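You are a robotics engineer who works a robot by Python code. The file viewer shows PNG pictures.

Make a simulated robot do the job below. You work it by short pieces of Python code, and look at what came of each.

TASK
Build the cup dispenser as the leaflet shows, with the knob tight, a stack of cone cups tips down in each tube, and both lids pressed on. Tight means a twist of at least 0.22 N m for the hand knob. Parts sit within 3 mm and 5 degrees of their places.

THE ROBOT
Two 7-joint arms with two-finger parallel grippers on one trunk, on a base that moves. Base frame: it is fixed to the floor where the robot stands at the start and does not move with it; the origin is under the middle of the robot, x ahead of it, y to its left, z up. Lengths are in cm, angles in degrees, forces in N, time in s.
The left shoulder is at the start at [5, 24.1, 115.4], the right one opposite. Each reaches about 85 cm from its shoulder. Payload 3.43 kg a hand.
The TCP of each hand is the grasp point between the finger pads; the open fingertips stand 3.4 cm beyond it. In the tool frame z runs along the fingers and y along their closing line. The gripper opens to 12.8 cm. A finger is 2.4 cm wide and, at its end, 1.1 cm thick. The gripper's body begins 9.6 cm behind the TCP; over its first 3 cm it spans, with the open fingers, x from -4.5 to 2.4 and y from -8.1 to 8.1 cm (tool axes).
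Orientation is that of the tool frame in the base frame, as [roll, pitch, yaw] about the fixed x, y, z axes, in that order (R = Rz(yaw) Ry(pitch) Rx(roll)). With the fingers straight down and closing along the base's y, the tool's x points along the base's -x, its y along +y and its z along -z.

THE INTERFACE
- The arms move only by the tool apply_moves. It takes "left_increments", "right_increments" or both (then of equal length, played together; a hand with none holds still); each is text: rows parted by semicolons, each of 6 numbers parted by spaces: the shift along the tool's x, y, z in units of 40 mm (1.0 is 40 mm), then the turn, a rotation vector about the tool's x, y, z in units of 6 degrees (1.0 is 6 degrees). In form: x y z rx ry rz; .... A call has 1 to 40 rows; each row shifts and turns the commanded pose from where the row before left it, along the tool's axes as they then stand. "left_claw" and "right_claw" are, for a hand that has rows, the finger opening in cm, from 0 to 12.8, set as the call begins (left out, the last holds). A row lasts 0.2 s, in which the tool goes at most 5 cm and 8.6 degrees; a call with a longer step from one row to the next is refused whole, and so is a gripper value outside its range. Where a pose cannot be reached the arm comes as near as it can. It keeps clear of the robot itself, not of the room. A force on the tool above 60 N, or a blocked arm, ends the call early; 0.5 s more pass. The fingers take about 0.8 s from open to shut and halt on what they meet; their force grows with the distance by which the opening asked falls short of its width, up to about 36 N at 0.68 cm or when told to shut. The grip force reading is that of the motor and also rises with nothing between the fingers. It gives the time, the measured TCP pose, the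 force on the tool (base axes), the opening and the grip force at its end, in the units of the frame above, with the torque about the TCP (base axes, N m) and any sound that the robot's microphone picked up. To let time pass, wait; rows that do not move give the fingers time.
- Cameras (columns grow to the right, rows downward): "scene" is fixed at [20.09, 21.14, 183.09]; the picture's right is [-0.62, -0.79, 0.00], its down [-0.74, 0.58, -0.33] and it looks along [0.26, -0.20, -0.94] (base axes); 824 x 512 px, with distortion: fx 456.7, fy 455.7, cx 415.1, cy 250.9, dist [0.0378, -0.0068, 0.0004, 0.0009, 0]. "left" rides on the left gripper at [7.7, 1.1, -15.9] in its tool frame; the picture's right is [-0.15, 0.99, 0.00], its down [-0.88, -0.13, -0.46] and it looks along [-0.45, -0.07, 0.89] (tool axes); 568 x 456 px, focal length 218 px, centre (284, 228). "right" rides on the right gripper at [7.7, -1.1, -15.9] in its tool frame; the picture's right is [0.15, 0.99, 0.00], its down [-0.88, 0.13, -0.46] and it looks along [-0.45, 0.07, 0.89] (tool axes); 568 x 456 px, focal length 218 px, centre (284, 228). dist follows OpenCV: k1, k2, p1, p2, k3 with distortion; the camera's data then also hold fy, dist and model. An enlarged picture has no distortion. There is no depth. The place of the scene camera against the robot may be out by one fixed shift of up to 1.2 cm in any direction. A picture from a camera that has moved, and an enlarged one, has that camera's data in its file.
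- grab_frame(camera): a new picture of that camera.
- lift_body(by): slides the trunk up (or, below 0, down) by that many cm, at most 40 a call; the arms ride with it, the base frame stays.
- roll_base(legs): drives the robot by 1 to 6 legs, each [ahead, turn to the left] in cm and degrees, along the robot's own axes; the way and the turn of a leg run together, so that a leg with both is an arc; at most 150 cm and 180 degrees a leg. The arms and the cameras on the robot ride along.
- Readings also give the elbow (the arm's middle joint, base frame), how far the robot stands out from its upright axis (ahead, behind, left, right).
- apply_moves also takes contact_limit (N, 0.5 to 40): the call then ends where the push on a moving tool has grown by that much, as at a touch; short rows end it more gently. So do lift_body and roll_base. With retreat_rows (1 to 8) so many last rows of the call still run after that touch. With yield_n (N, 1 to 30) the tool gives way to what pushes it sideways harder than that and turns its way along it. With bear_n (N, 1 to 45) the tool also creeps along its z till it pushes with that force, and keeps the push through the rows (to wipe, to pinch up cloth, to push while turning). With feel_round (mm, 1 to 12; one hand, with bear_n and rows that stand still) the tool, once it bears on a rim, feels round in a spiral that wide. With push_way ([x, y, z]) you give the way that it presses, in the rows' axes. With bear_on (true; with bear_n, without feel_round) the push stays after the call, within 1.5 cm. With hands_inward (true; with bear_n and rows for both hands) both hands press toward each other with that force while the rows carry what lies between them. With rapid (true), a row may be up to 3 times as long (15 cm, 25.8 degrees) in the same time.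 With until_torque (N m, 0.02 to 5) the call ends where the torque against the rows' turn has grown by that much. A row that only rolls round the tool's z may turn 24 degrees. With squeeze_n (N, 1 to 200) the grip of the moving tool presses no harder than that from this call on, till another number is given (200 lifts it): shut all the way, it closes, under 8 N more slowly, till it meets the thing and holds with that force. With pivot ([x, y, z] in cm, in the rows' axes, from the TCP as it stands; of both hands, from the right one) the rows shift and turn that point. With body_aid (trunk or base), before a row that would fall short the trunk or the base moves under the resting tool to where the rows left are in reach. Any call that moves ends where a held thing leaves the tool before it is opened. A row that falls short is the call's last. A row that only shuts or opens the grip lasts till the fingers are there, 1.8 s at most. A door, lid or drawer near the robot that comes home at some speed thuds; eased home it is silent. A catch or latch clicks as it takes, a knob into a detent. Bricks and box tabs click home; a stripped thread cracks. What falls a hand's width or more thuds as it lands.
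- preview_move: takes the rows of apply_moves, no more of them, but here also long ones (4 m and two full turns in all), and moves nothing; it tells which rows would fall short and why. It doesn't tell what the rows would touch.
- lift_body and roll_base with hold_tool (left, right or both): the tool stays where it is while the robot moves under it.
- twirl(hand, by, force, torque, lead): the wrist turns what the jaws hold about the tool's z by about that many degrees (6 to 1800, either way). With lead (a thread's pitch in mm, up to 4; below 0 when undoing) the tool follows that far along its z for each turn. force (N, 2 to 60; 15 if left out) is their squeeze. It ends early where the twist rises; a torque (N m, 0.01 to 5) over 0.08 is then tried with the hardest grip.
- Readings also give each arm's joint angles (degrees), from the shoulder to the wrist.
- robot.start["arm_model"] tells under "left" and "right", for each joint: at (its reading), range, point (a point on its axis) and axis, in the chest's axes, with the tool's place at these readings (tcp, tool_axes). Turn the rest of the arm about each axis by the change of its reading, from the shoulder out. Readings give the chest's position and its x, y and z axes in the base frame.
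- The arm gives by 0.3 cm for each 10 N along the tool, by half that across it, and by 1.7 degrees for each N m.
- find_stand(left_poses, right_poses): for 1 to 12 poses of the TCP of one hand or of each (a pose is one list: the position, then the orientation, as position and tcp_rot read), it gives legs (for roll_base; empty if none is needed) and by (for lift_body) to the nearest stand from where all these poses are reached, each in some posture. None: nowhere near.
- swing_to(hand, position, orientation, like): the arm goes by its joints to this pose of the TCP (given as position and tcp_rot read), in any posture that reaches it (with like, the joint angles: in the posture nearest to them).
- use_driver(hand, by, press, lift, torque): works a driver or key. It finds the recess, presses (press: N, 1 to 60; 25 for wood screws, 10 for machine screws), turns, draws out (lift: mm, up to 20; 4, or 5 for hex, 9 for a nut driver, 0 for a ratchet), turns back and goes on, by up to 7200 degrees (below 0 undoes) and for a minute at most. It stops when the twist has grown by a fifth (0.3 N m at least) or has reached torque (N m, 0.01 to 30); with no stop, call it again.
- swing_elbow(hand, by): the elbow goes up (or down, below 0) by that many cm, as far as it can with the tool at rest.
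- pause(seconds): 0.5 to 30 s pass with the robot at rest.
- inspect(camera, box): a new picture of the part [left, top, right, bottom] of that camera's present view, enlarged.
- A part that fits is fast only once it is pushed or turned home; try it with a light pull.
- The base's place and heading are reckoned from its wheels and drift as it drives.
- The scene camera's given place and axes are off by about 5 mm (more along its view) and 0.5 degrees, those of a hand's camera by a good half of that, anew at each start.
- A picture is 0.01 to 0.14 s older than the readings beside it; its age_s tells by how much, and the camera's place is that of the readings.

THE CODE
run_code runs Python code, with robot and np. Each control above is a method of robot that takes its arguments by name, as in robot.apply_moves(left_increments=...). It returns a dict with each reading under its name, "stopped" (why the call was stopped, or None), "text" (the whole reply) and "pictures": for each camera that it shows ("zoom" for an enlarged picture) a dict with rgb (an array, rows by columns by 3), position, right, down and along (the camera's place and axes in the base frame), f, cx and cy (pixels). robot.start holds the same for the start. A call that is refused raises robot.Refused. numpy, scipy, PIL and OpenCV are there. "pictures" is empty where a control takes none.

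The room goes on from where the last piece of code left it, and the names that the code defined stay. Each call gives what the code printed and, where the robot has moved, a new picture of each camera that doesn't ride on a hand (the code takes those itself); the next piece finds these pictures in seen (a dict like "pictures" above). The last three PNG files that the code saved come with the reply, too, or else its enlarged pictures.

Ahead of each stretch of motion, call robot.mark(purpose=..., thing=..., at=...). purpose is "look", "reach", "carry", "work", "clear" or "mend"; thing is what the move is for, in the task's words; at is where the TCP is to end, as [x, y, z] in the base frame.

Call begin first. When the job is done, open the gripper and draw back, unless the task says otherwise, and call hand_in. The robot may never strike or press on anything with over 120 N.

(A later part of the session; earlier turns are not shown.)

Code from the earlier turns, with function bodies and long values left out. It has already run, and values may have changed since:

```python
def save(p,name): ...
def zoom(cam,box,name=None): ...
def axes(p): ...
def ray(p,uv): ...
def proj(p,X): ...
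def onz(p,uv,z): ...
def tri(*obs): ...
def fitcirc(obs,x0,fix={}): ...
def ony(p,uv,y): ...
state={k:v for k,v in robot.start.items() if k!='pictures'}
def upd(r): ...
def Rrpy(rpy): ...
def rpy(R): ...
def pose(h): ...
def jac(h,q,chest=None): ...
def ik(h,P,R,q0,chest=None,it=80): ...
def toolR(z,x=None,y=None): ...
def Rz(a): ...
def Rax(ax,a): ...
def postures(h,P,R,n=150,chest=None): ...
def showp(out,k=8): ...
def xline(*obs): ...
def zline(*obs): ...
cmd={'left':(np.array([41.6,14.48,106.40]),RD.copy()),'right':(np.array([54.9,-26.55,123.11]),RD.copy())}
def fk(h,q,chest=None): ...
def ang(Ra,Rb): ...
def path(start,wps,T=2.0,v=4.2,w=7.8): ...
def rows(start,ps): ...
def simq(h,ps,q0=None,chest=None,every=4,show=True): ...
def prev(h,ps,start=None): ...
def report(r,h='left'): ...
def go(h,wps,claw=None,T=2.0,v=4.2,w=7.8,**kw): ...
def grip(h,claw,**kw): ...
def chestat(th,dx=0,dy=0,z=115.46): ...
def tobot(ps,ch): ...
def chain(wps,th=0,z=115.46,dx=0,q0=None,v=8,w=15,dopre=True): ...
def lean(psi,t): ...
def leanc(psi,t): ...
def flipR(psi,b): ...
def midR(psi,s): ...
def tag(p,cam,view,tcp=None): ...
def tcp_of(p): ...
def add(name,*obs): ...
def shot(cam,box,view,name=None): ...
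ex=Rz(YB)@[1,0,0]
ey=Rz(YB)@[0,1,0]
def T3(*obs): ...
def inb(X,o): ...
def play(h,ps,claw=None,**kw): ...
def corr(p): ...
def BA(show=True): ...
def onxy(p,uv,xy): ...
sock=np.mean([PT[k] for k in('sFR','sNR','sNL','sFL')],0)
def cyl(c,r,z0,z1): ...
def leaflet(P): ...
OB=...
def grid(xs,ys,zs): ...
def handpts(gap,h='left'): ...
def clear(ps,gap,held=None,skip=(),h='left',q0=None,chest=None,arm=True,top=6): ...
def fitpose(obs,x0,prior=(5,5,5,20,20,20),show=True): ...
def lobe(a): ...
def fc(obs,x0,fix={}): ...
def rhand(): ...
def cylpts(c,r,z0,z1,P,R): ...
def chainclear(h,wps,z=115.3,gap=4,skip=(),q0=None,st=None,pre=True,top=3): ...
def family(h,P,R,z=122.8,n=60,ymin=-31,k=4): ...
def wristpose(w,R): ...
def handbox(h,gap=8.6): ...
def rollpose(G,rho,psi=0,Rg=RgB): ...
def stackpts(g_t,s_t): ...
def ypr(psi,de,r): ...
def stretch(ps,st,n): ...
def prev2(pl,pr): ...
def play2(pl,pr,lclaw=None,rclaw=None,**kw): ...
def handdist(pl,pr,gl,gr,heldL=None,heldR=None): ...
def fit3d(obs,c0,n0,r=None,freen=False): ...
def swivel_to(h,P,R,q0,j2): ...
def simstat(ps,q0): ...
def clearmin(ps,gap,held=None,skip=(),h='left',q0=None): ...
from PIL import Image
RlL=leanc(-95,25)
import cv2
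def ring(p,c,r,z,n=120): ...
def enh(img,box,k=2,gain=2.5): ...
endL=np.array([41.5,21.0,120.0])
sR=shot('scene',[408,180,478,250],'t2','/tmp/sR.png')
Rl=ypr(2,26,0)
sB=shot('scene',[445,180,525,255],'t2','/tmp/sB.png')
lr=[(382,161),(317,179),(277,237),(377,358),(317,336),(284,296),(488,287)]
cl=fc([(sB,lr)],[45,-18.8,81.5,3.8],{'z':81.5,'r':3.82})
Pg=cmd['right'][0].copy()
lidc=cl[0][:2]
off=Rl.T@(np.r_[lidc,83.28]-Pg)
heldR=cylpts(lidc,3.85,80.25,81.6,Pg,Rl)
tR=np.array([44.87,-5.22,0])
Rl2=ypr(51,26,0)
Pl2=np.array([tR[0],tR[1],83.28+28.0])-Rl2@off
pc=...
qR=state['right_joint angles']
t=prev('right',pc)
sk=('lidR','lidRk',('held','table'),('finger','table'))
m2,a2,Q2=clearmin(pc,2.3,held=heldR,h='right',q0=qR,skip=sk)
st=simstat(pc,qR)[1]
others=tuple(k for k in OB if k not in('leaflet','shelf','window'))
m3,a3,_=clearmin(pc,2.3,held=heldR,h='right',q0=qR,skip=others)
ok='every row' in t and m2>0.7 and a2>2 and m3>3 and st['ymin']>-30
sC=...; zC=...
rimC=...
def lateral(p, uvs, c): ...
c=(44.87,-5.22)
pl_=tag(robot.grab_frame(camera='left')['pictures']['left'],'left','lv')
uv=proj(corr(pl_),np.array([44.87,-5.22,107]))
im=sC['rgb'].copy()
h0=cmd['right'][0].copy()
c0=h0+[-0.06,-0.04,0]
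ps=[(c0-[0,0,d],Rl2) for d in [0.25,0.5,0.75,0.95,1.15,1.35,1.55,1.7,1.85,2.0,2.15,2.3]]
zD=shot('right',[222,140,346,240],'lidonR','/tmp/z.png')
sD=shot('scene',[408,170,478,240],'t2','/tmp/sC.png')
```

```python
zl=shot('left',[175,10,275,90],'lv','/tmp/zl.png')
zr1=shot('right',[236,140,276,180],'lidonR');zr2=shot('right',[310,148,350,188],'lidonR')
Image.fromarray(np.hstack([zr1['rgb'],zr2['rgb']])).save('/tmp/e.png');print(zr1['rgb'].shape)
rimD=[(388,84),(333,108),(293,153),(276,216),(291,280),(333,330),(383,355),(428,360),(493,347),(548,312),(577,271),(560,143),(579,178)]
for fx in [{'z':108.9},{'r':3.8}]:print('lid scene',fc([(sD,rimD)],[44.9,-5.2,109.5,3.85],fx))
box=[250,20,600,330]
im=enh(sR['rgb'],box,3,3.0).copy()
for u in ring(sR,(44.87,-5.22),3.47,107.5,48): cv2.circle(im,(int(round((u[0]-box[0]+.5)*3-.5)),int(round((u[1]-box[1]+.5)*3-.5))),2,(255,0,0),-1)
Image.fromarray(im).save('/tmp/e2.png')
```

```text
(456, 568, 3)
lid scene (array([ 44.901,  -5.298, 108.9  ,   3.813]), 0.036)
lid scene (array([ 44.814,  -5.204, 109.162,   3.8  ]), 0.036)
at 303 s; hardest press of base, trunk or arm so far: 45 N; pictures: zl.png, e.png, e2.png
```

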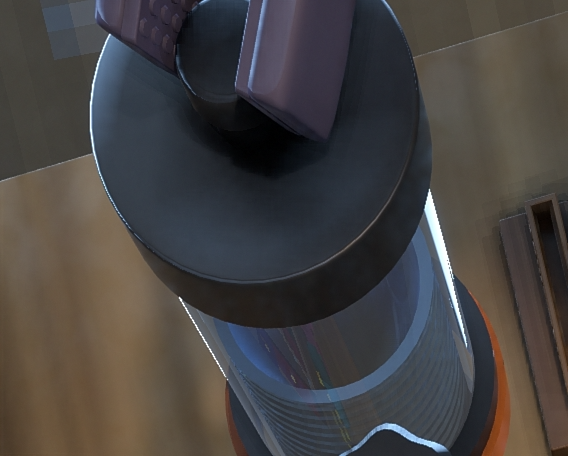

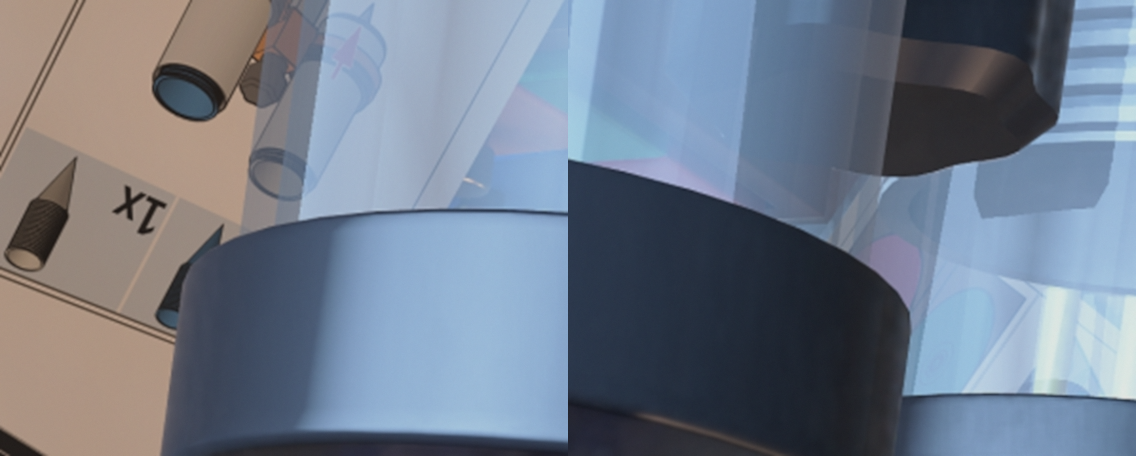

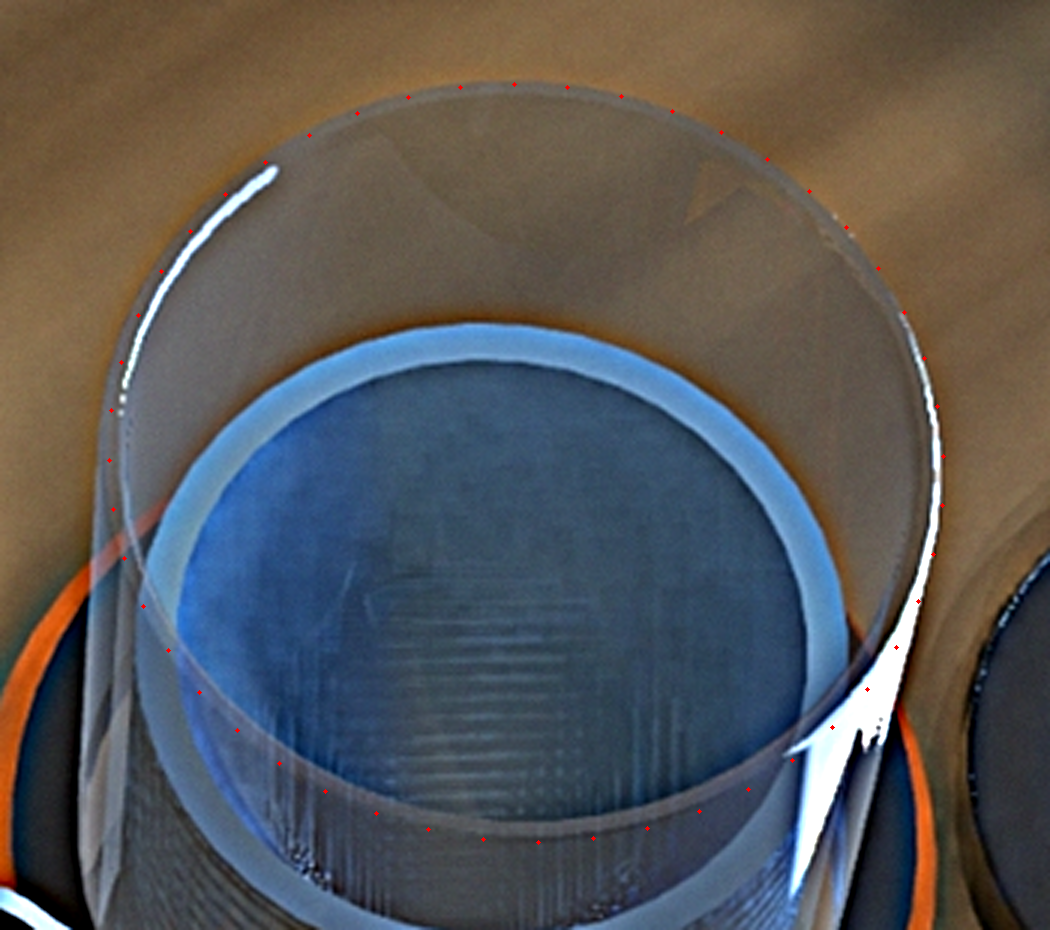

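```python
c=(44.87,-5.22)
tl=lateral(zr1,[(240,228),(258,100)],c);ll=lateral(zr1,[(182,275),(164,420)],c)
tr=lateral(zr2,[(317,200),(329,100),(339,5)],c);lr_=lateral(zr2,[(343,320),(329,440)],c)
print(tl,tr,ll,lr_,'tube',(tl.mean()+tr.mean())/2,(tl.mean()-tr.mean())/2,'lid',(ll.mean()+lr_.mean())/2,(ll.mean()-lr_.mean())/2)
o,d=ray(corr(zD),(310,130));print('right cam sight',d)
zl1=shot('left',[186,36,226,78],'lv');zl2=shot('left',[232,22,272,64],'lv')
Image.fromarray(np.hstack([zl1['rgb'],zl2['rgb']])).save('/tmp/e.png')
o,d=ray(corr(zl),(290,250));print('left cam sight',d)
```

```text
[3.32  3.316] [-3.741 -3.724 -3.697] [3.698 3.686] [-4.057 -4.081] tube -0.20133333333333336 3.519333333333333 lid -0.18850000000000033 3.8805000000000005
right cam sight [ 0.57   0.784 -0.245]
left cam sight [ 0.118 -0.619 -0.777]
at 303 s; hardest press of base, trunk or arm so far: 45 N; pictures: e.png
```

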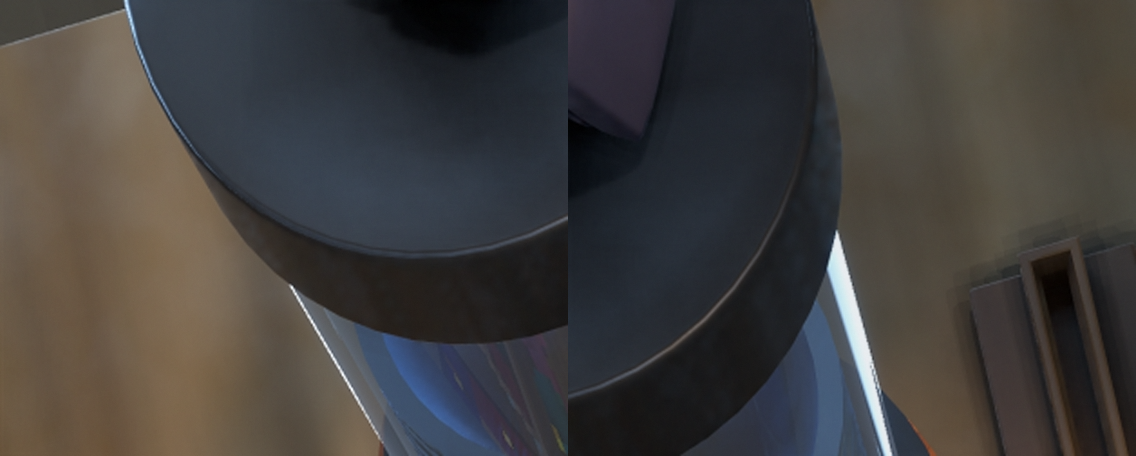

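```python
tl=lateral(zl1,[(290,287),(335,363),(380,441)],c);ll=lateral(zl1,[(170,125),(190,160),(210,192)],c)
tr=lateral(zl2,[(270,232),(292,310),(315,388)],c);lr_=lateral(zl2,[(247,25),(258,60),(268,100)],c)
print(tl,tr,ll,lr_,'tube',(tl[0]+tr[0])/2,(tl[0]-tr[0])/2,'lid',(ll.mean()+lr_.mean())/2,(ll.mean()-lr_.mean())/2)
# scene: silhouettes of tube and lid
print('scene tube',lateral(sD,[(279,290),(277,345),(545,345),(531,405)],c),'lid',lateral(sD,[(275,225),(274,245),(580,262),(576,285)],c))
o,d=ray(corr(sD),(428,300));print('scene sight',d)
sD1=shot('scene',[418,190,442,214],'t2');sD2=shot('scene',[446,196,470,220],'t2')
Image.fromarray(np.hstack([sD1['rgb'][:,150:680],sD2['rgb'][:,150:680]])).save('/tmp/e.png')
```

```text
[-3.506 -3.499 -3.507] [3.532 3.546 3.576] [-3.771 -3.781 -3.772] [3.911 3.937 3.936] tube 0.013000000000000123 -3.519 lid 0.07666666666666644 -3.851333333333333
scene tube [-3.566 -3.535  3.489  3.509] lid [-3.757 -3.756  3.834  3.88 ]
scene sight [ 0.284 -0.309 -0.908]
at 303 s; hardest press of base, trunk or arm so far: 45 N; pictures: e.png
```

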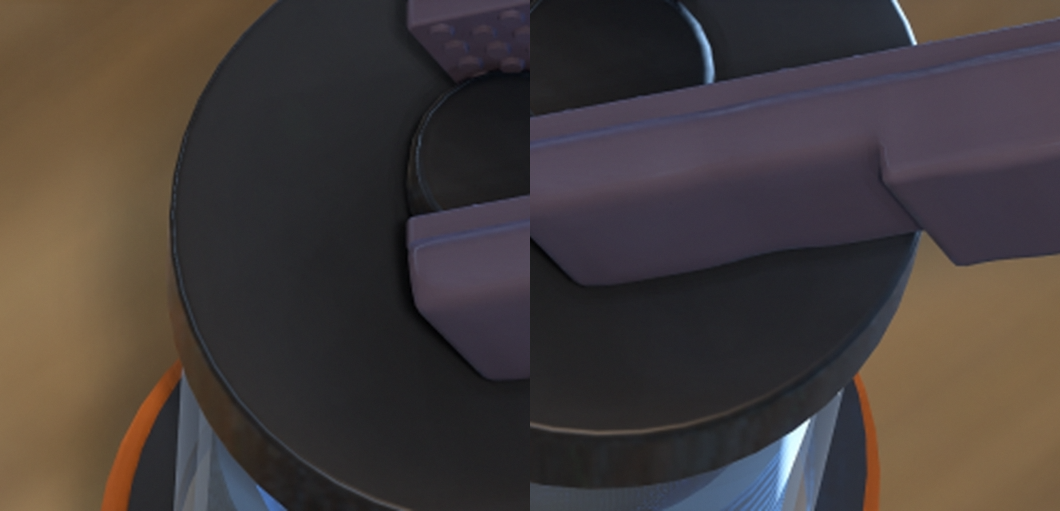

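```python
h1=cmd['right'][0].copy();c1=h1+[0.05,0.08,0]
robot.mark(purpose='carry',thing='right lid',at=[round(float(x),1) for x in c1-[0,0,1.2]])
ps=[(c1-[0,0,d],Rl2) for d in [-0.03,0.1,0.25,0.45,0.65,0.85,1.05,1.2,1.35,1.5,1.65,1.8]]
r=play('right',ps,contact_limit=5)
print('drop',h0[2]-cmd['right'][0][2])
zD=shot('right',[222,140,346,240],'lidonR','/tmp/z.png')
sD=shot('scene',[408,170,478,240],'t2','/tmp/sC.png')
print(tcp_of(zD)[0])
```

```text
t 306.1 stopped: stopped in row 11 (right hand): the force on the tool changed by as much as was asked; the commanded pose now lies on the row's line, as far along as the tool got | pos [ 43.49  -6.86 110.58] dev [-0.022  0.119  0.542] 0.09 deg F [-0.2, -0.4, -0.7] T [0.03, 0.04, 0.0] gap 2.22 grip 35.3
  q [19.1, 5.6, -4.2, 138.9, 46.5, -96.0, -12.6] elbow [17.13, -26.61, 94.24] chest [-0.03, -0.05, 122.71]
   right joints allow a turn about the tool's z of : [60.0, -200.0]
   heard : snap
   hardest press of base, trunk or arm so far : 45 N
   stops so far : 1
   stopped in row 11 (right hand) : the force on the tool changed by as much as was asked; the commanded pose now lies on the row's line, as far along as the tool got
  cmd now [ 43.512  -6.979 110.661] fit 0.14
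drop 1.7150000000000034
[ 43.564  -6.879 110.914]
at 306 s; hardest press of base, trunk or arm so far: 45 N; pictures: scene, z.png, sC.png
```

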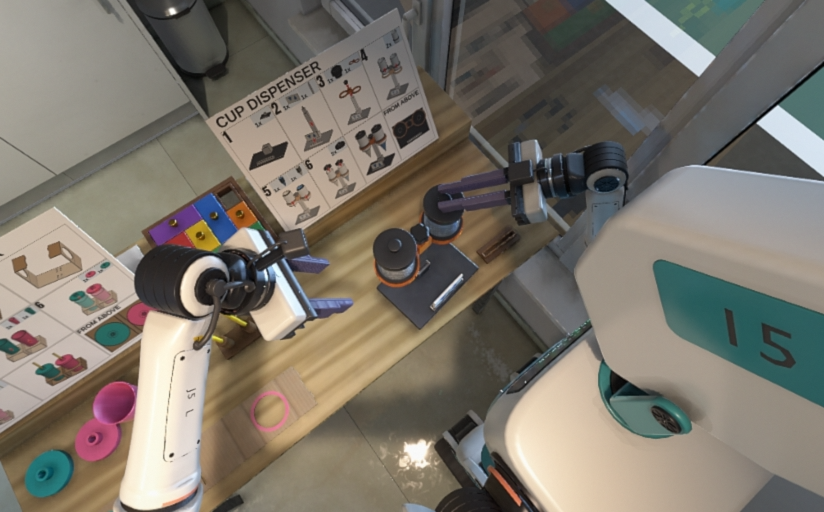

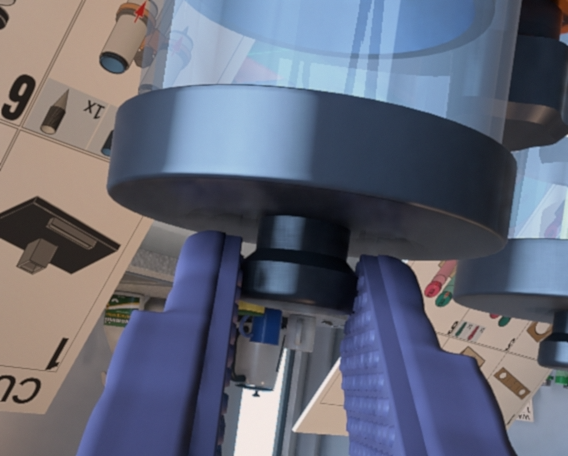

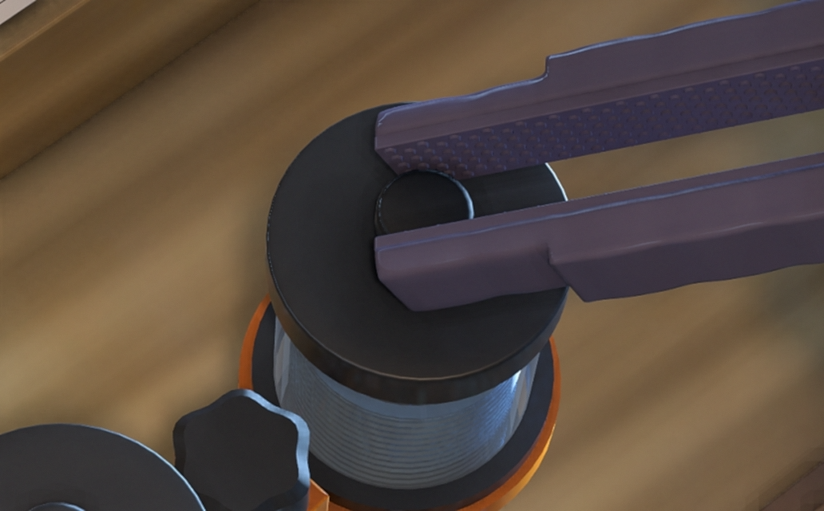

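```python
cS=cmd['right'][0].copy()
robot.mark(purpose='work',thing='right lid',at=[round(float(x),1) for x in cS-[0,0,0.2]])
r=play('right',[(cS-[0,0,d],Rl2) for d in [0.2,0.35,0.45,0.52,0.52,0.52]],contact_limit=18)
sE=shot('scene',[408,170,478,240],'t2');zE=shot('right',[222,110,366,226],'lidonR')
if not r['stopped']:
    r=play('right',[(cS+[0,0,d],Rl2) for d in [-0.2,0.05,0.18,0.18,0.18,0.18]])
sF=shot('scene',[408,170,478,240],'t2');zF=shot('right',[222,110,366,226],'lidonR')
Image.fromarray(np.hstack([sE['rgb'][:,200:620],sF['rgb'][:,200:620]])).save('/tmp/e.png')
Image.fromarray(np.hstack([zE['rgb'],zF['rgb']])).save('/tmp/e2.png')
```

```text
t 307.4 stopped: None | pos [ 43.43  -7.03 110.56] dev [-0.082 -0.051  0.419] 0.72 deg F [0.9, -0.3, 5.5] T [0.11, 0.07, 0.02] gap 2.22 grip 35.5
  q [18.3, 5.7, -3.8, 138.9, 46.8, -95.0, -13.3] elbow [16.59, -27.12, 93.86] chest [-0.07, -0.06, 122.71]
   left_mean force : [-0.48, -0.12, 0.1]
   right_mean force : [-0.25, -1.11, 6.7]
   right joints allow a turn about the tool's z of : [60.0, -280.0]
   hardest press of base, trunk or arm so far : 45 N
   stops so far : 1
t 308.7 stopped: None | pos [ 43.53  -6.79 110.77] dev [ 0.018  0.189 -0.071] 0.21 deg F [0.6, -0.5, -1.6] T [-0.03, 0.01, -0.01] gap 2.22 grip 35.4
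  q [19.6, 5.7, -4.4, 139.0, 46.5, -96.3, -12.1] elbow [17.06, -26.88, 94.35] chest [-0.02, -0.05, 122.71]
   left_mean force : [-0.34, 0.02, -0.22]
   right_mean force : [-0.34, 0.44, -1.82]
   right joints allow a turn about the tool's z of : [60.0, -200.0]
   hardest press of base, trunk or arm so far : 45 N
   stops so far : 1
at 309 s; hardest press of base, trunk or arm so far: 45 N; pictures: scene, e.png, e2.png
```

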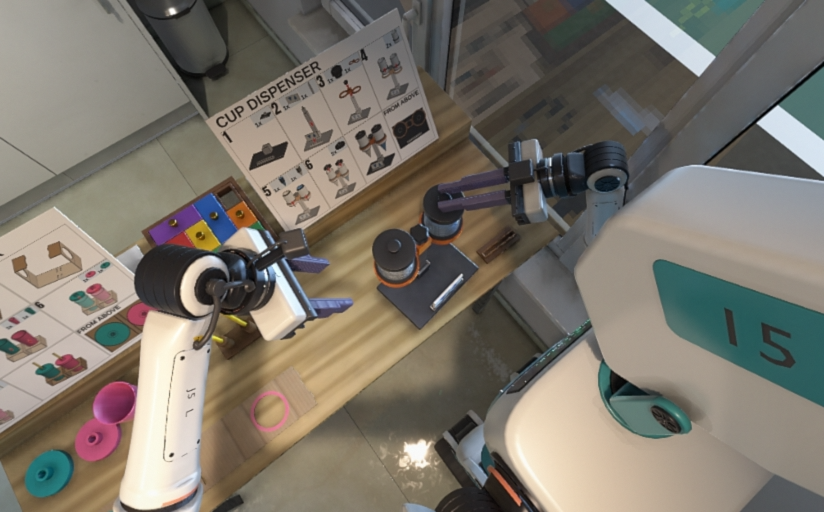

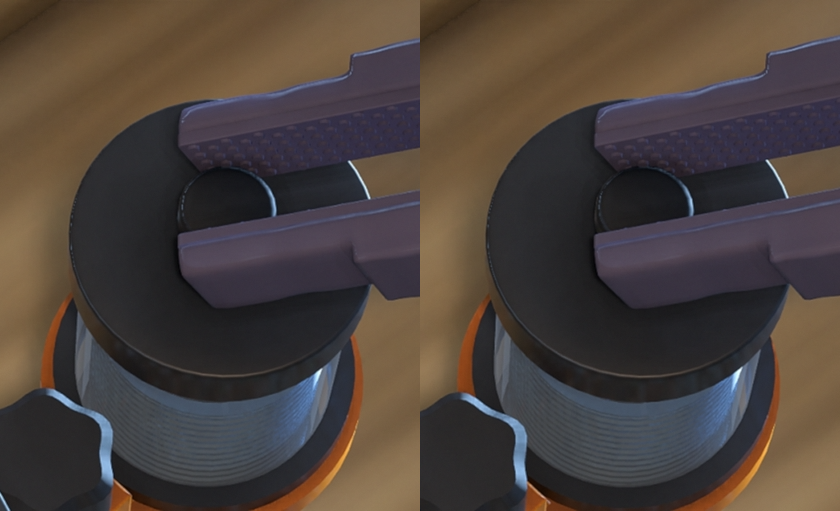

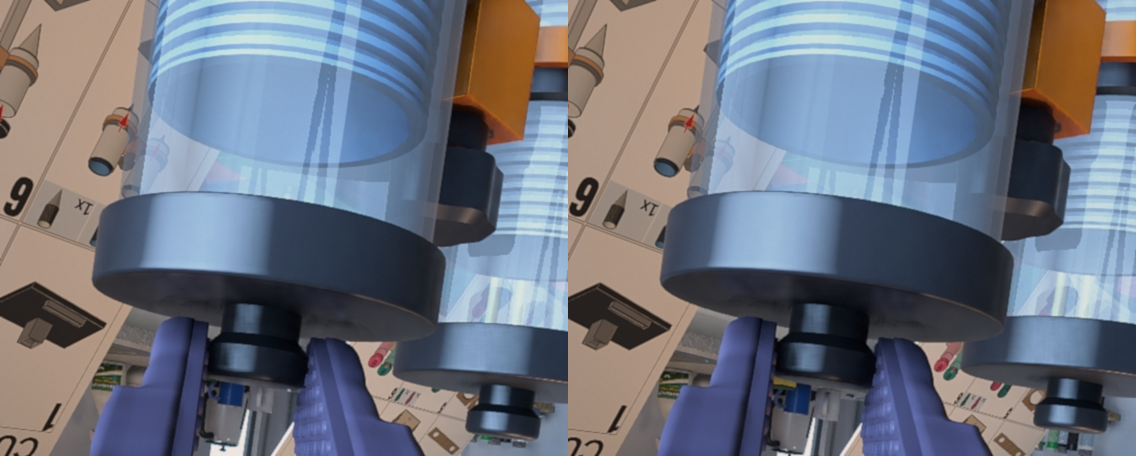

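```python
OB['lidR']=cyl((44.9,-5.15),3.85,106.3,107.9);OB['lidRk']=cyl((44.9,-5.15),1.2,107.9,109.4)
cD=cS-[0,0,0.25];qR=state['right_joint angles']
w=cD-Rl2[:,2]*23.6
wps=[wristpose(w+[0,0,0.5],ypr(51,17,0))+(2.5,),wristpose(w+[-0.5,0.5,1.5],ypr(22,2,0))]
pr_=path((cD,Rl2),wps,T=1.6)
t=prev('right',pr_,start=(cD,Rl2));print(t)
m,a,Q=clearmin(pr_,4.4,h='right',q0=qR);st=simstat(pr_,qR)[1];print(m,a,st,pr_[-1][0])
ok='every row' in t and m>0.3 and a>3 and st['ymin']>-29.5
print(ok)
if ok:
    robot.mark(purpose='work',thing='right lid',at=[round(float(x),1) for x in cD])
    r=play('right',[(cS-[0,0,0.05],Rl2),(cD,Rl2)])
    robot.mark(purpose='clear',thing='right lid',at=[round(float(x),1) for x in pr_[-1][0]])
    r=grip('right',4.4)
    r=play('right',pr_,6.0)
    sZ=shot('scene',[360,175,490,335],'t3','/tmp/sZ.png')
    pZ=tag(robot.grab_frame(camera='right')['pictures']['right'],'right','end');save(pZ,'/tmp/r.png')
    zl=shot('left',[180,10,330,200],'lv','/tmp/zl.png')
```

```text
every row is in reach
rows 8 [(('finger', 'lidR'), (0.7, 0)), (('finger', 'lidRk'), (1.0, 0)), (('finger', 'tubeR'), (1.2, 0)), (('finger', 'knob'), (4.7, 0)), (('finger', 'lidL'), (5.9, 0)), (('finger', 'tubeL'), (6.3, 0))] end q [ 21.  -3.  -2. 140.  20. -75.  -8.]
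0.7 7.9 {'ymin': np.float64(-26.9), 'j6min': 75, 'j6max': 95, 'j4': 141, 'err': 0.01, 'end': array([ 21.,  -3.,  -2., 140.,  20., -75.,  -8.])} [ 51.531 -14.128 121.433]
True
t 309.5 stopped: None | pos [ 43.41  -6.97 110.62] dev [-0.102  0.009  0.209] 0.36 deg F [-0.1, -1.0, 1.4] T [0.04, -0.01, 0.0] gap 2.22 grip 35.9
  q [18.7, 5.8, -4.2, 139.1, 46.6, -95.6, -12.7] elbow [16.65, -26.95, 94.25] chest [-0.03, -0.05, 122.72]
   right joints allow a turn about the tool's z of : [60.0, -200.0]
   hardest press of base, trunk or arm so far : 45 N
   stops so far : 1
t 310.6 stopped: None | pos [ 43.42  -6.95 110.46] dev [-0.092  0.029  0.049] 0.25 deg F [-0.2, 0.5, -1.0] T [-0.01, -0.01, 0.0] gap 4.36 grip 0.0
  q [19.0, 5.8, -4.4, 138.9, 46.5, -95.9, -12.3] elbow [17.03, -26.96, 94.41] chest [-0.03, -0.05, 122.71]
   left_mean force : [-0.24, -0.07, -0.11]
   right_mean force : [0.16, -0.05, 0.87]
   right joints allow a turn about the tool's z of : [60.0, -200.0]
   hardest press of base, trunk or arm so far : 45 N
   stops so far : 1
t 312.6 stopped: None | pos [ 51.61 -14.02 121.53] dev [0.079 0.108 0.097] 0.42 deg F [1.0, 0.5, -0.2] T [-0.02, 0.04, 0.0] gap 6.0 grip 0.2
  q [21.6, -3.5, -1.5, 139.8, 19.8, -75.8, -8.6] elbow [18.13, -22.29, 94.92] chest [-0.03, -0.04, 122.72]
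   right joints allow a turn about the tool's z of : [20.0, -300.0]
   hardest press of base, trunk or arm so far : 45 N
   stops so far : 1
at 313 s; hardest press of base, trunk or arm so far: 45 N; pictures: scene, sZ.png, r.png, zl.png
```

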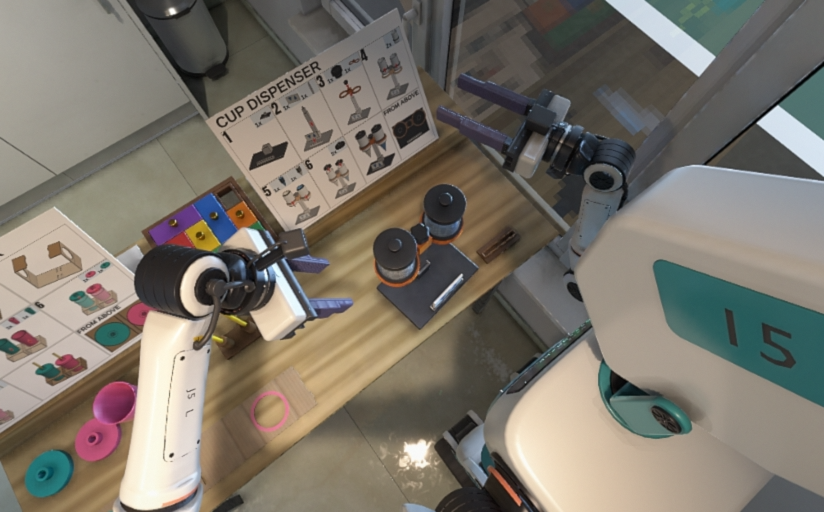

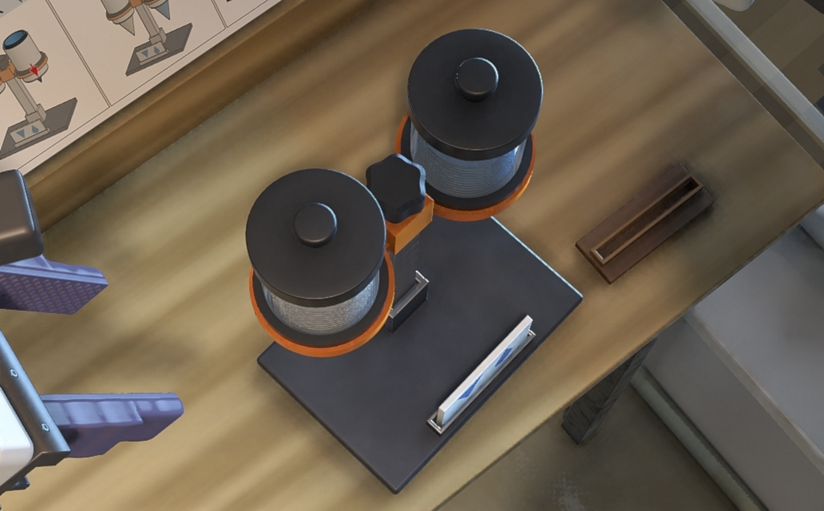

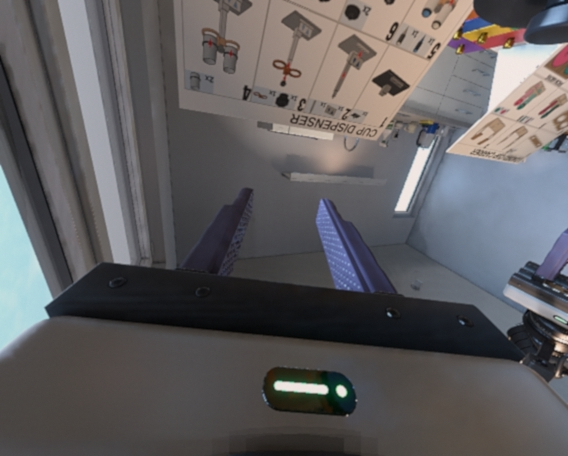

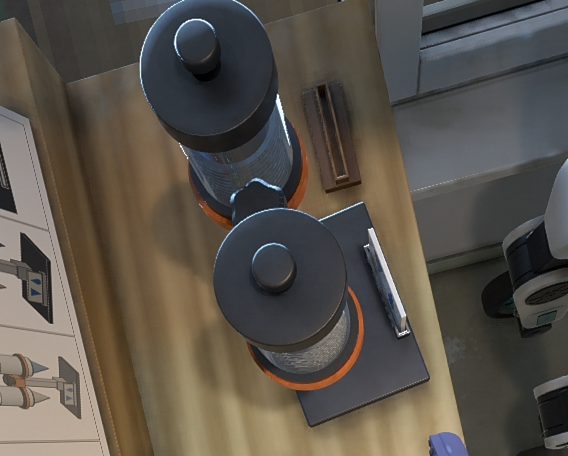

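```python
sLid=[(318,168),(270,188),(247,236),(362,185),(386,235),(365,279),(318,297),(270,281)]
sRid=[(476,29),(430,47),(408,92),(520,45),(543,90),(522,134),(476,151),(430,135)]
lLid=[(280,208),(235,226),(214,275),(326,227),(347,272),(327,320),(280,338),(233,321)]
lRid=[(140,62),(150,28),(160,110),(205,136),(255,112),(273,62),(258,22)]
cL=fc([(sZ,sLid),(zl,lLid)],[43.5,7.1,107.7,3.8]);cR=fc([(sZ,sRid),(zl,lRid)],[44.9,-5.2,107.7,3.8]);print(cL,cR)
a_=fc([(sZ,sLid)],[43.5,7.1,107.7,3.8],{'z':107.75})[0];b_=fc([(sZ,sRid)],[44.9,-5.2,107.7,3.8],{'z':107.75})[0]
d=a_[:2]-b_[:2];print(a_,b_,'yaw of the pair',np.degrees(np.arctan2(-d[0],d[1])),'mid',(a_[:2]+b_[:2])/2,'spacing',np.linalg.norm(d))
C=[onz(corr(sZ),uv,81.3) for uv in[(582,296),(396,490),(258,360)]];print(np.round(C,2),'base yaw',np.degrees(np.arctan2(-(C[1]-C[0])[0],(C[1]-C[0])[1])))
lf=shot('scene',[262,70,442,240],'t3','/tmp/lf.png')
lf2=shot('left',[60,20,190,260],'lv','/tmp/lf2.png')
sY=shot('scene',[365,175,475,295],'t3','/tmp/sY.png')
```

```text
(array([ 43.37 ,   7.167, 108.13 ,   3.719]), 0.069) (array([ 44.789,  -5.169, 107.939,   3.79 ]), 0.083)
[ 43.505   7.094 107.75    3.762] [ 44.851  -5.234 107.75    3.809] yaw of the pair 6.230120780241689 mid [44.178  0.93 ] spacing 12.402182416493323
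[[ 35.91 -10.21  81.3 ]
 [ 33.11   9.26  81.3 ]
 [ 46.55  11.31  81.3 ]] base yaw 8.19296189652528
at 313 s; hardest press of base, trunk or arm so far: 45 N; pictures: lf.png, lf2.png, sY.png
```

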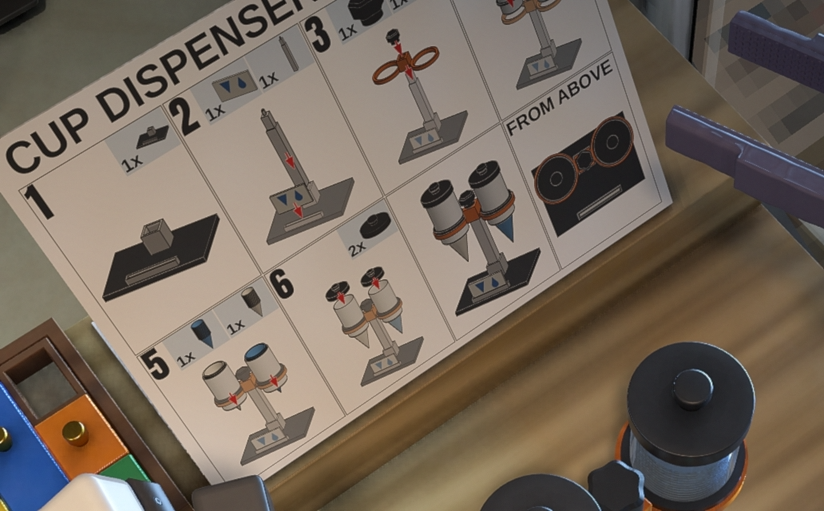

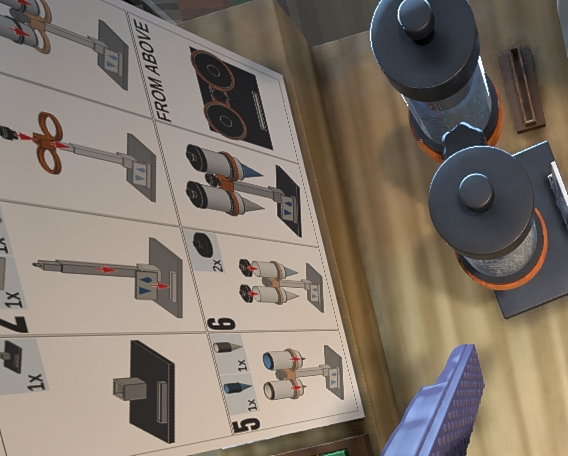

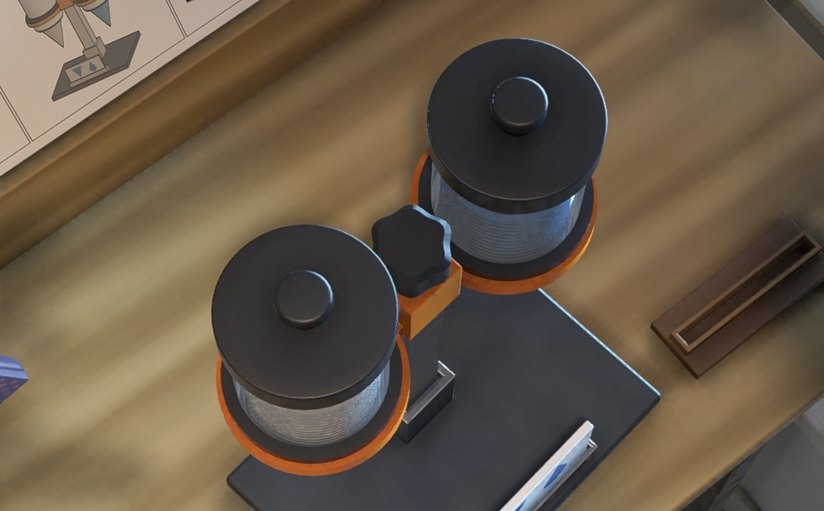

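```python
from scipy.ndimage import map_coordinates,gaussian_filter
def edgecirc(p,c,r,z,angs,w=0.12,fixz=True):
    q=corr(p);g=gaussian_filter(p['rgb'].astype(float),(0.8,0.8,0));pts=[]
    for a in np.radians(angs):
        rr=np.linspace(r-w,r+w,49);uv=proj(q,np.c_[c[0]+rr*np.cos(a),c[1]+rr*np.sin(a),np.full(49,z)])
        v=np.stack([map_coordinates(g[...,k],[uv[:,1],uv[:,0]],order=1) for k in range(3)],1)
        d=np.linalg.norm(np.diff(v,axis=0),axis=1);i=d.argmax()
        if 2<i<45: pts.append((uv[i]+uv[i+1])/2)
    return np.array(pts)
res={}
for nm,c,box in [('L',(43.5,7.12),[367,222,425,268]),('R',(44.87,-5.2),[415,177,473,223])]:
    p=shot('scene',box,'t3');res[nm]=p
    az=np.degrees(np.arctan2(c[1]-21.14,c[0]-20.09))
    pts=edgecirc(p,c,3.82,107.75,az+np.linspace(-85,85,50),0.15)
    f=fc([(p,pts)],[c[0],c[1],107.75,3.82],{'z':107.75});f2=fc([(p,pts)],[c[0],c[1],107.75,3.82],{'z':107.75,'r':3.82});print(nm,len(pts),f,f2);res[nm+'c']=f2[0]
    im=p['rgb'].copy()
    for u in pts:cv2.circle(im,(int(round(u[0])),int(round(u[1]))),1,(255,0,0),-1)
    res[nm+'im']=im
Image.fromarray(np.hstack([res['Lim'][:,130:700],res['Rim'][:,130:700]])).save('/tmp/e.png')
d=res['Lc'][:2]-res['Rc'][:2];print('yaw',np.degrees(np.arctan2(-d[0],d[1])),'spacing',np.linalg.norm(d),'mid',(res['Lc'][:2]+res['Rc'][:2])/2)
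half=np.linalg.norm(d)/2
for nm,s in(('L',1),('R',-1)):print(nm,'off its place on the base',np.round(res[nm+'c'][:2]-(np.array(sock[:2])+s*half*np.array(ey[:2])),3))
so=shot('scene',[405,222,445,282],'t3','/tmp/so.png')
```

```text
L 50 (array([ 43.505,   7.199, 107.75 ,   3.848]), 0.014) (array([ 43.536,   7.181, 107.75 ,   3.82 ]), 0.018)
R 50 (array([ 44.929,  -5.198, 107.75 ,   3.818]), 0.007) (array([ 44.928,  -5.197, 107.75 ,   3.82 ]), 0.007)
yaw 6.417696700141414 spacing 12.456004212977884 mid [44.232  0.992]
L off its place on the base [0.248 0.044]
R off its place on the base [-0.148 -0.007]
at 313 s; hardest press of base, trunk or arm so far: 45 N; pictures: e.png, so.png
```

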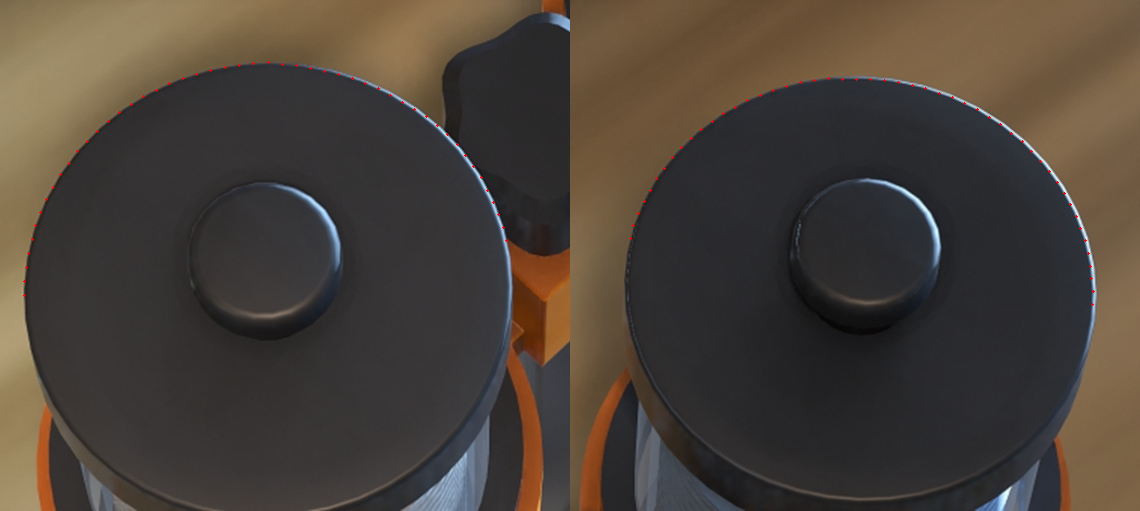

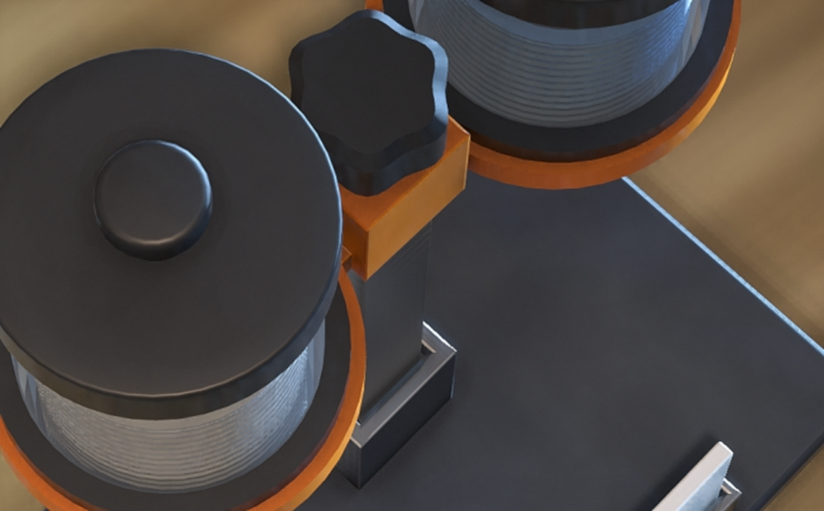

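```python
cN=np.array([43.52,8.08,111.75]);qL=state['left_joint angles']
pn=path(cmd['left'],[(cN-RlL[:,2]*3.5,RlL),(cN,RlL,1.8)],T=1.6)
t=prev('left',pn);m,a,Q=clearmin(pn,4.6,h='left',q0=qL);print(t,m,a)
assert 'every row' in t and m>0.1 and a>4
def pair(tagn='t3'):
    o={}
    for nm,c,box,an in [('L',(43.4,7.12),[367,222,425,268],np.linspace(-150,-20,40)),('R',(44.95,-5.2),[415,177,473,223],np.linspace(-85,85,50))]:
        p=shot('scene',box,tagn);az=np.degrees(np.arctan2(c[1]-21.14,c[0]-20.09))
        if nm=='L' and pose('left')[0][1]>15: an=np.linspace(-85,85,50)
        elif nm=='L': an=np.linspace(-88,5,40)
        cc=np.array(c,float)
        for wd in(0.35,0.12):
            pts=edgecirc(p,cc,3.82,107.75,az+an,wd);f=fc([(p,pts)],[cc[0],cc[1],107.75,3.82],{'z':107.75,'r':3.82});cc=f[0][:2]
        o[nm]=cc;print(nm,len(pts),f)
    d=o['L']-o['R'];print('yaw %.2f'%np.degrees(np.arctan2(-d[0],d[1])),'mid',(o['L']+o['R'])/2)
    for nm,s in(('L',1),('R',-1)):print(nm,'off',np.round(o[nm]-(np.array(sock[:2])+s*6.22*np.array(ey[:2])),3))
    return o
robot.mark(purpose='mend',thing='ring bracket and tubes, square to the base',at=[round(float(x),1) for x in cN-np.array(ex)*0.4])
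r=play('left',pn,4.6)
r=grip('left',0.0,squeeze_n=16)
if abs(r['left_finger_gap']-2.28)<0.2:
    r=play('left',[(cN-np.array(ex)*d,RlL) for d in(0.12,0.24,0.36,0.36,0.36)],contact_limit=6)
o=pair();sY2=shot('scene',[365,175,475,295],'t3','/tmp/sY.png')
```

```text
rows 7 [(('finger', 'lidL'), (0.3, 6)), (('finger', 'tubeL'), (0.7, 6)), (('finger', 'lidLk'), (1.1, 6)), (('finger', 'knob'), (5.6, 6)), (('finger', 'lidR'), (6.8, 6)), (('finger', 'tubeR'), (7.3, 6))] end q [102.  42. -86. 103. -65.  78. -33.]
every row is in reach 0.3 11.6
t 314.4 stopped: None | pos [ 43.49   8.12 111.76] dev [-0.03  0.04  0.01] 0.14 deg F [-0.1, 0.4, -0.1] T [-0.01, -0.02, -0.02] gap 4.62 grip 0.0
  q [101.9, 41.6, -86.0, 102.7, -65.1, 78.7, -33.0] elbow [28.84, 43.34, 127.76] chest [0.06, -0.06, 122.5]
   left joints allow a turn about the tool's z of : [140.0, -240.0]
   hardest press of base, trunk or arm so far : 45 N
   stops so far : 1
t 316.3 stopped: None | pos [ 43.53   8.13 111.8 ] dev [0.01 0.05 0.05] 0.10 deg F [0.2, 0.0, -0.1] T [0.01, 0.03, -0.01] gap 2.27 grip 13.9
  q [101.9, 41.6, -85.9, 102.6, -65.1, 78.7, -33.0] elbow [28.84, 43.34, 127.76] chest [0.06, -0.06, 122.5]
   left_mean force : [-0.15, 0.04, -0.1]
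   right_mean force : [0.06, 0.21, -0.06]
   left joints allow a turn about the tool's z of : [140.0, -240.0]
   hardest press of base, trunk or arm so far : 45 N
   stops so far : 1
t 317.5 stopped: None | pos [ 43.11   8.13 111.79] dev [-0.054  0.102  0.04 ] 0.47 deg F [1.1, -0.3, 2.4] T [-0.05, -0.17, 0.07] gap 2.27 grip 14.1
  q [102.0, 42.2, -85.8, 104.1, -65.4, 78.2, -32.1] elbow [28.88, 43.6, 127.87] chest [0.06, -0.06, 122.5]
   left_mean force : [1.03, -0.43, 1.78]
   right_mean force : [0.28, 0.36, -0.22]
   left joints allow a turn about the tool's z of : [140.0, -240.0]
   hardest press of base, trunk or arm so far : 45 N
   stops so far : 1
L 40 (array([ 43.034,   7.151, 107.75 ,   3.82 ]), 0.019)
R 50 (array([ 44.765,  -5.163, 107.75 ,   3.82 ]), 0.011)
yaw 8.00 mid [43.899  0.994]
L off [-0.255  0.022]
R off [-0.31   0.019]
at 318 s; hardest press of base, trunk or arm so far: 45 N; pictures: scene, sY.png
```

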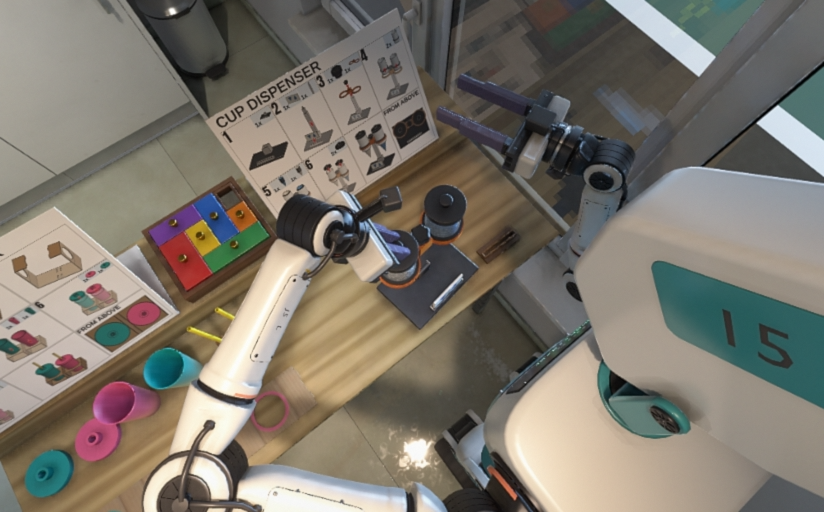

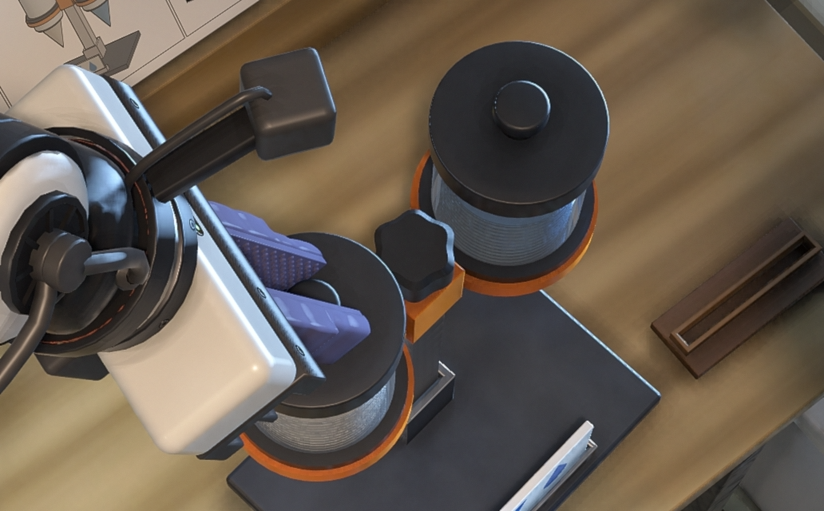

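```python
c2=cmd['left'][0].copy()
robot.mark(purpose='mend',thing='ring bracket and tubes, square to the base',at=[round(float(x),1) for x in c2+np.array(ex)*0.2])
r=play('left',[(c2+np.array(ex)*d,RlL) for d in(0.1,0.19,0.19)],contact_limit=6)
o=pair();sY2=shot('scene',[365,175,475,295],'t3','/tmp/sY.png')
```

```text
t 318.4 stopped: None | pos [ 43.34   8.19 111.7 ] dev [-0.012  0.134 -0.05 ] 0.00 deg F [0.4, 0.9, 3.8] T [-0.02, -0.01, 0.03] gap 2.27 grip 13.5
  q [101.8, 42.0, -85.8, 103.3, -65.2, 78.5, -32.6] elbow [28.59, 43.61, 127.9] chest [0.03, -0.06, 122.5]
   left joints allow a turn about the tool's z of : [140.0, -240.0]
   hardest press of base, trunk or arm so far : 45 N
   stops so far : 1
L 40 (array([ 43.19 ,   7.198, 107.75 ,   3.82 ]), 0.018)
R 50 (array([ 44.911,  -5.121, 107.75 ,   3.82 ]), 0.011)
yaw 7.95 mid [44.05   1.038]
L off [-0.099  0.069]
R off [-0.164  0.061]
at 318 s; hardest press of base, trunk or arm so far: 45 N; pictures: scene, sY.png
```

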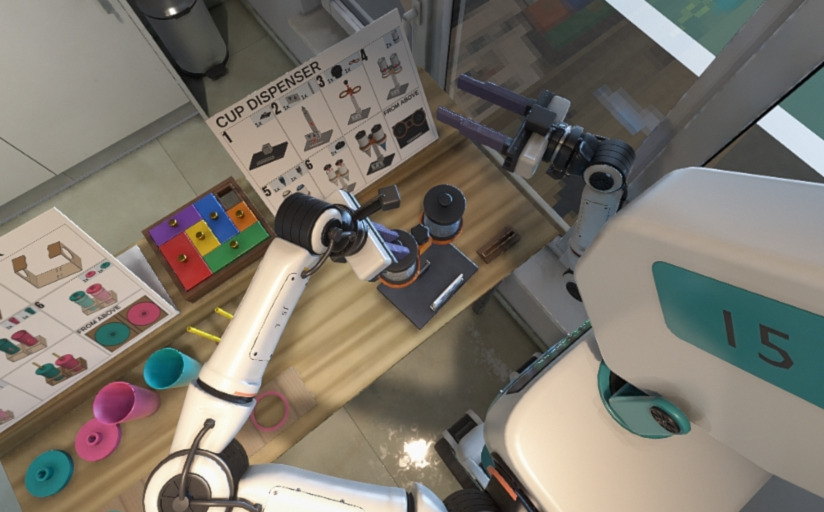

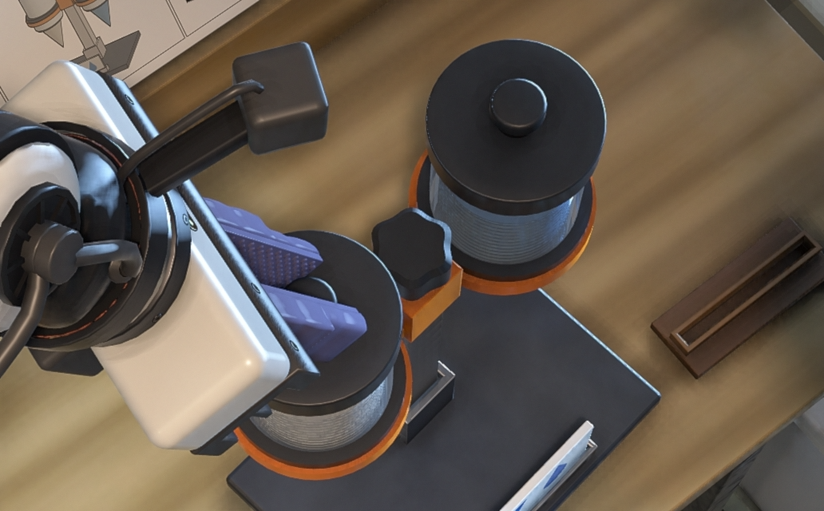

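```python
c3=cmd['left'][0].copy()
pr_=path(cmd['left'],[(c3-RlL[:,2]*3.5,RlL,2.5),(endL,RlL)],T=1.6)
assert 'every row' in prev('left',pr_)
robot.mark(purpose='clear',thing='left lid',at=endL.tolist())
r=grip('left',4.2,squeeze_n=200)
r=play('left',pr_,6.0)
o=pair();sZ2=shot('scene',[360,175,490,335],'t3','/tmp/sZ.png')
zl=shot('left',[180,10,330,200],'lv2','/tmp/zl.png')
C=[onz(corr(sZ2),uv,81.3) for uv in[(582,296),(396,490),(258,360)]];print(np.round(C,2))
df=np.abs(sZ2['rgb'].astype(int)-sZ['rgb'].astype(int)).max(2);Image.fromarray(np.clip(df*4,0,255).astype(np.uint8)).save('/tmp/e.png')
```

```text
t 319.6 stopped: None | pos [ 43.35   8.2  111.69] dev [-0.002  0.144 -0.06 ] 0.10 deg F [-0.2, -0.1, -0.2] T [-0.03, -0.01, -0.02] gap 4.17 grip 0.1
  q [101.9, 42.0, -85.8, 103.3, -65.1, 78.6, -32.6] elbow [28.59, 43.61, 127.9] chest [0.06, -0.06, 122.5]
   left_mean force : [0.14, 0.15, 0.58]
   right_mean force : [-0.2, 0.23, 0.03]
   left joints allow a turn about the tool's z of : [140.0, -240.0]
   hardest press of base, trunk or arm so far : 45 N
   stops so far : 1
t 321.4 stopped: None | pos [ 41.33  21.12 120.01] dev [-0.17  0.12  0.01] 0.23 deg F [0.7, 0.6, -0.1] T [0.0, -0.03, -0.02] gap 5.95 grip 0.1
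  q [109.2, 57.9, -79.7, 99.7, -55.6, 96.5, -43.9] elbow [22.2, 49.47, 128.66] chest [0.06, -0.06, 122.45]
   left joints allow a turn about the tool's z of : [130.0, -240.0]
   hardest press of base, trunk or arm so far : 45 N
   stops so far : 1
L 50 (array([ 43.355,   7.147, 107.75 ,   3.82 ]), 0.018)
R 50 (array([ 45.039,  -5.17 , 107.75 ,   3.82 ]), 0.01)
yaw 7.79 mid [44.197  0.989]
L off [0.066 0.018]
R off [-0.035  0.013]
[[ 35.91 -10.21  81.3 ]
 [ 33.11   9.26  81.3 ]
 [ 46.55  11.31  81.3 ]]
at 321 s; hardest press of base, trunk or arm so far: 45 N; pictures: scene, sZ.png, zl.png, e.png
```

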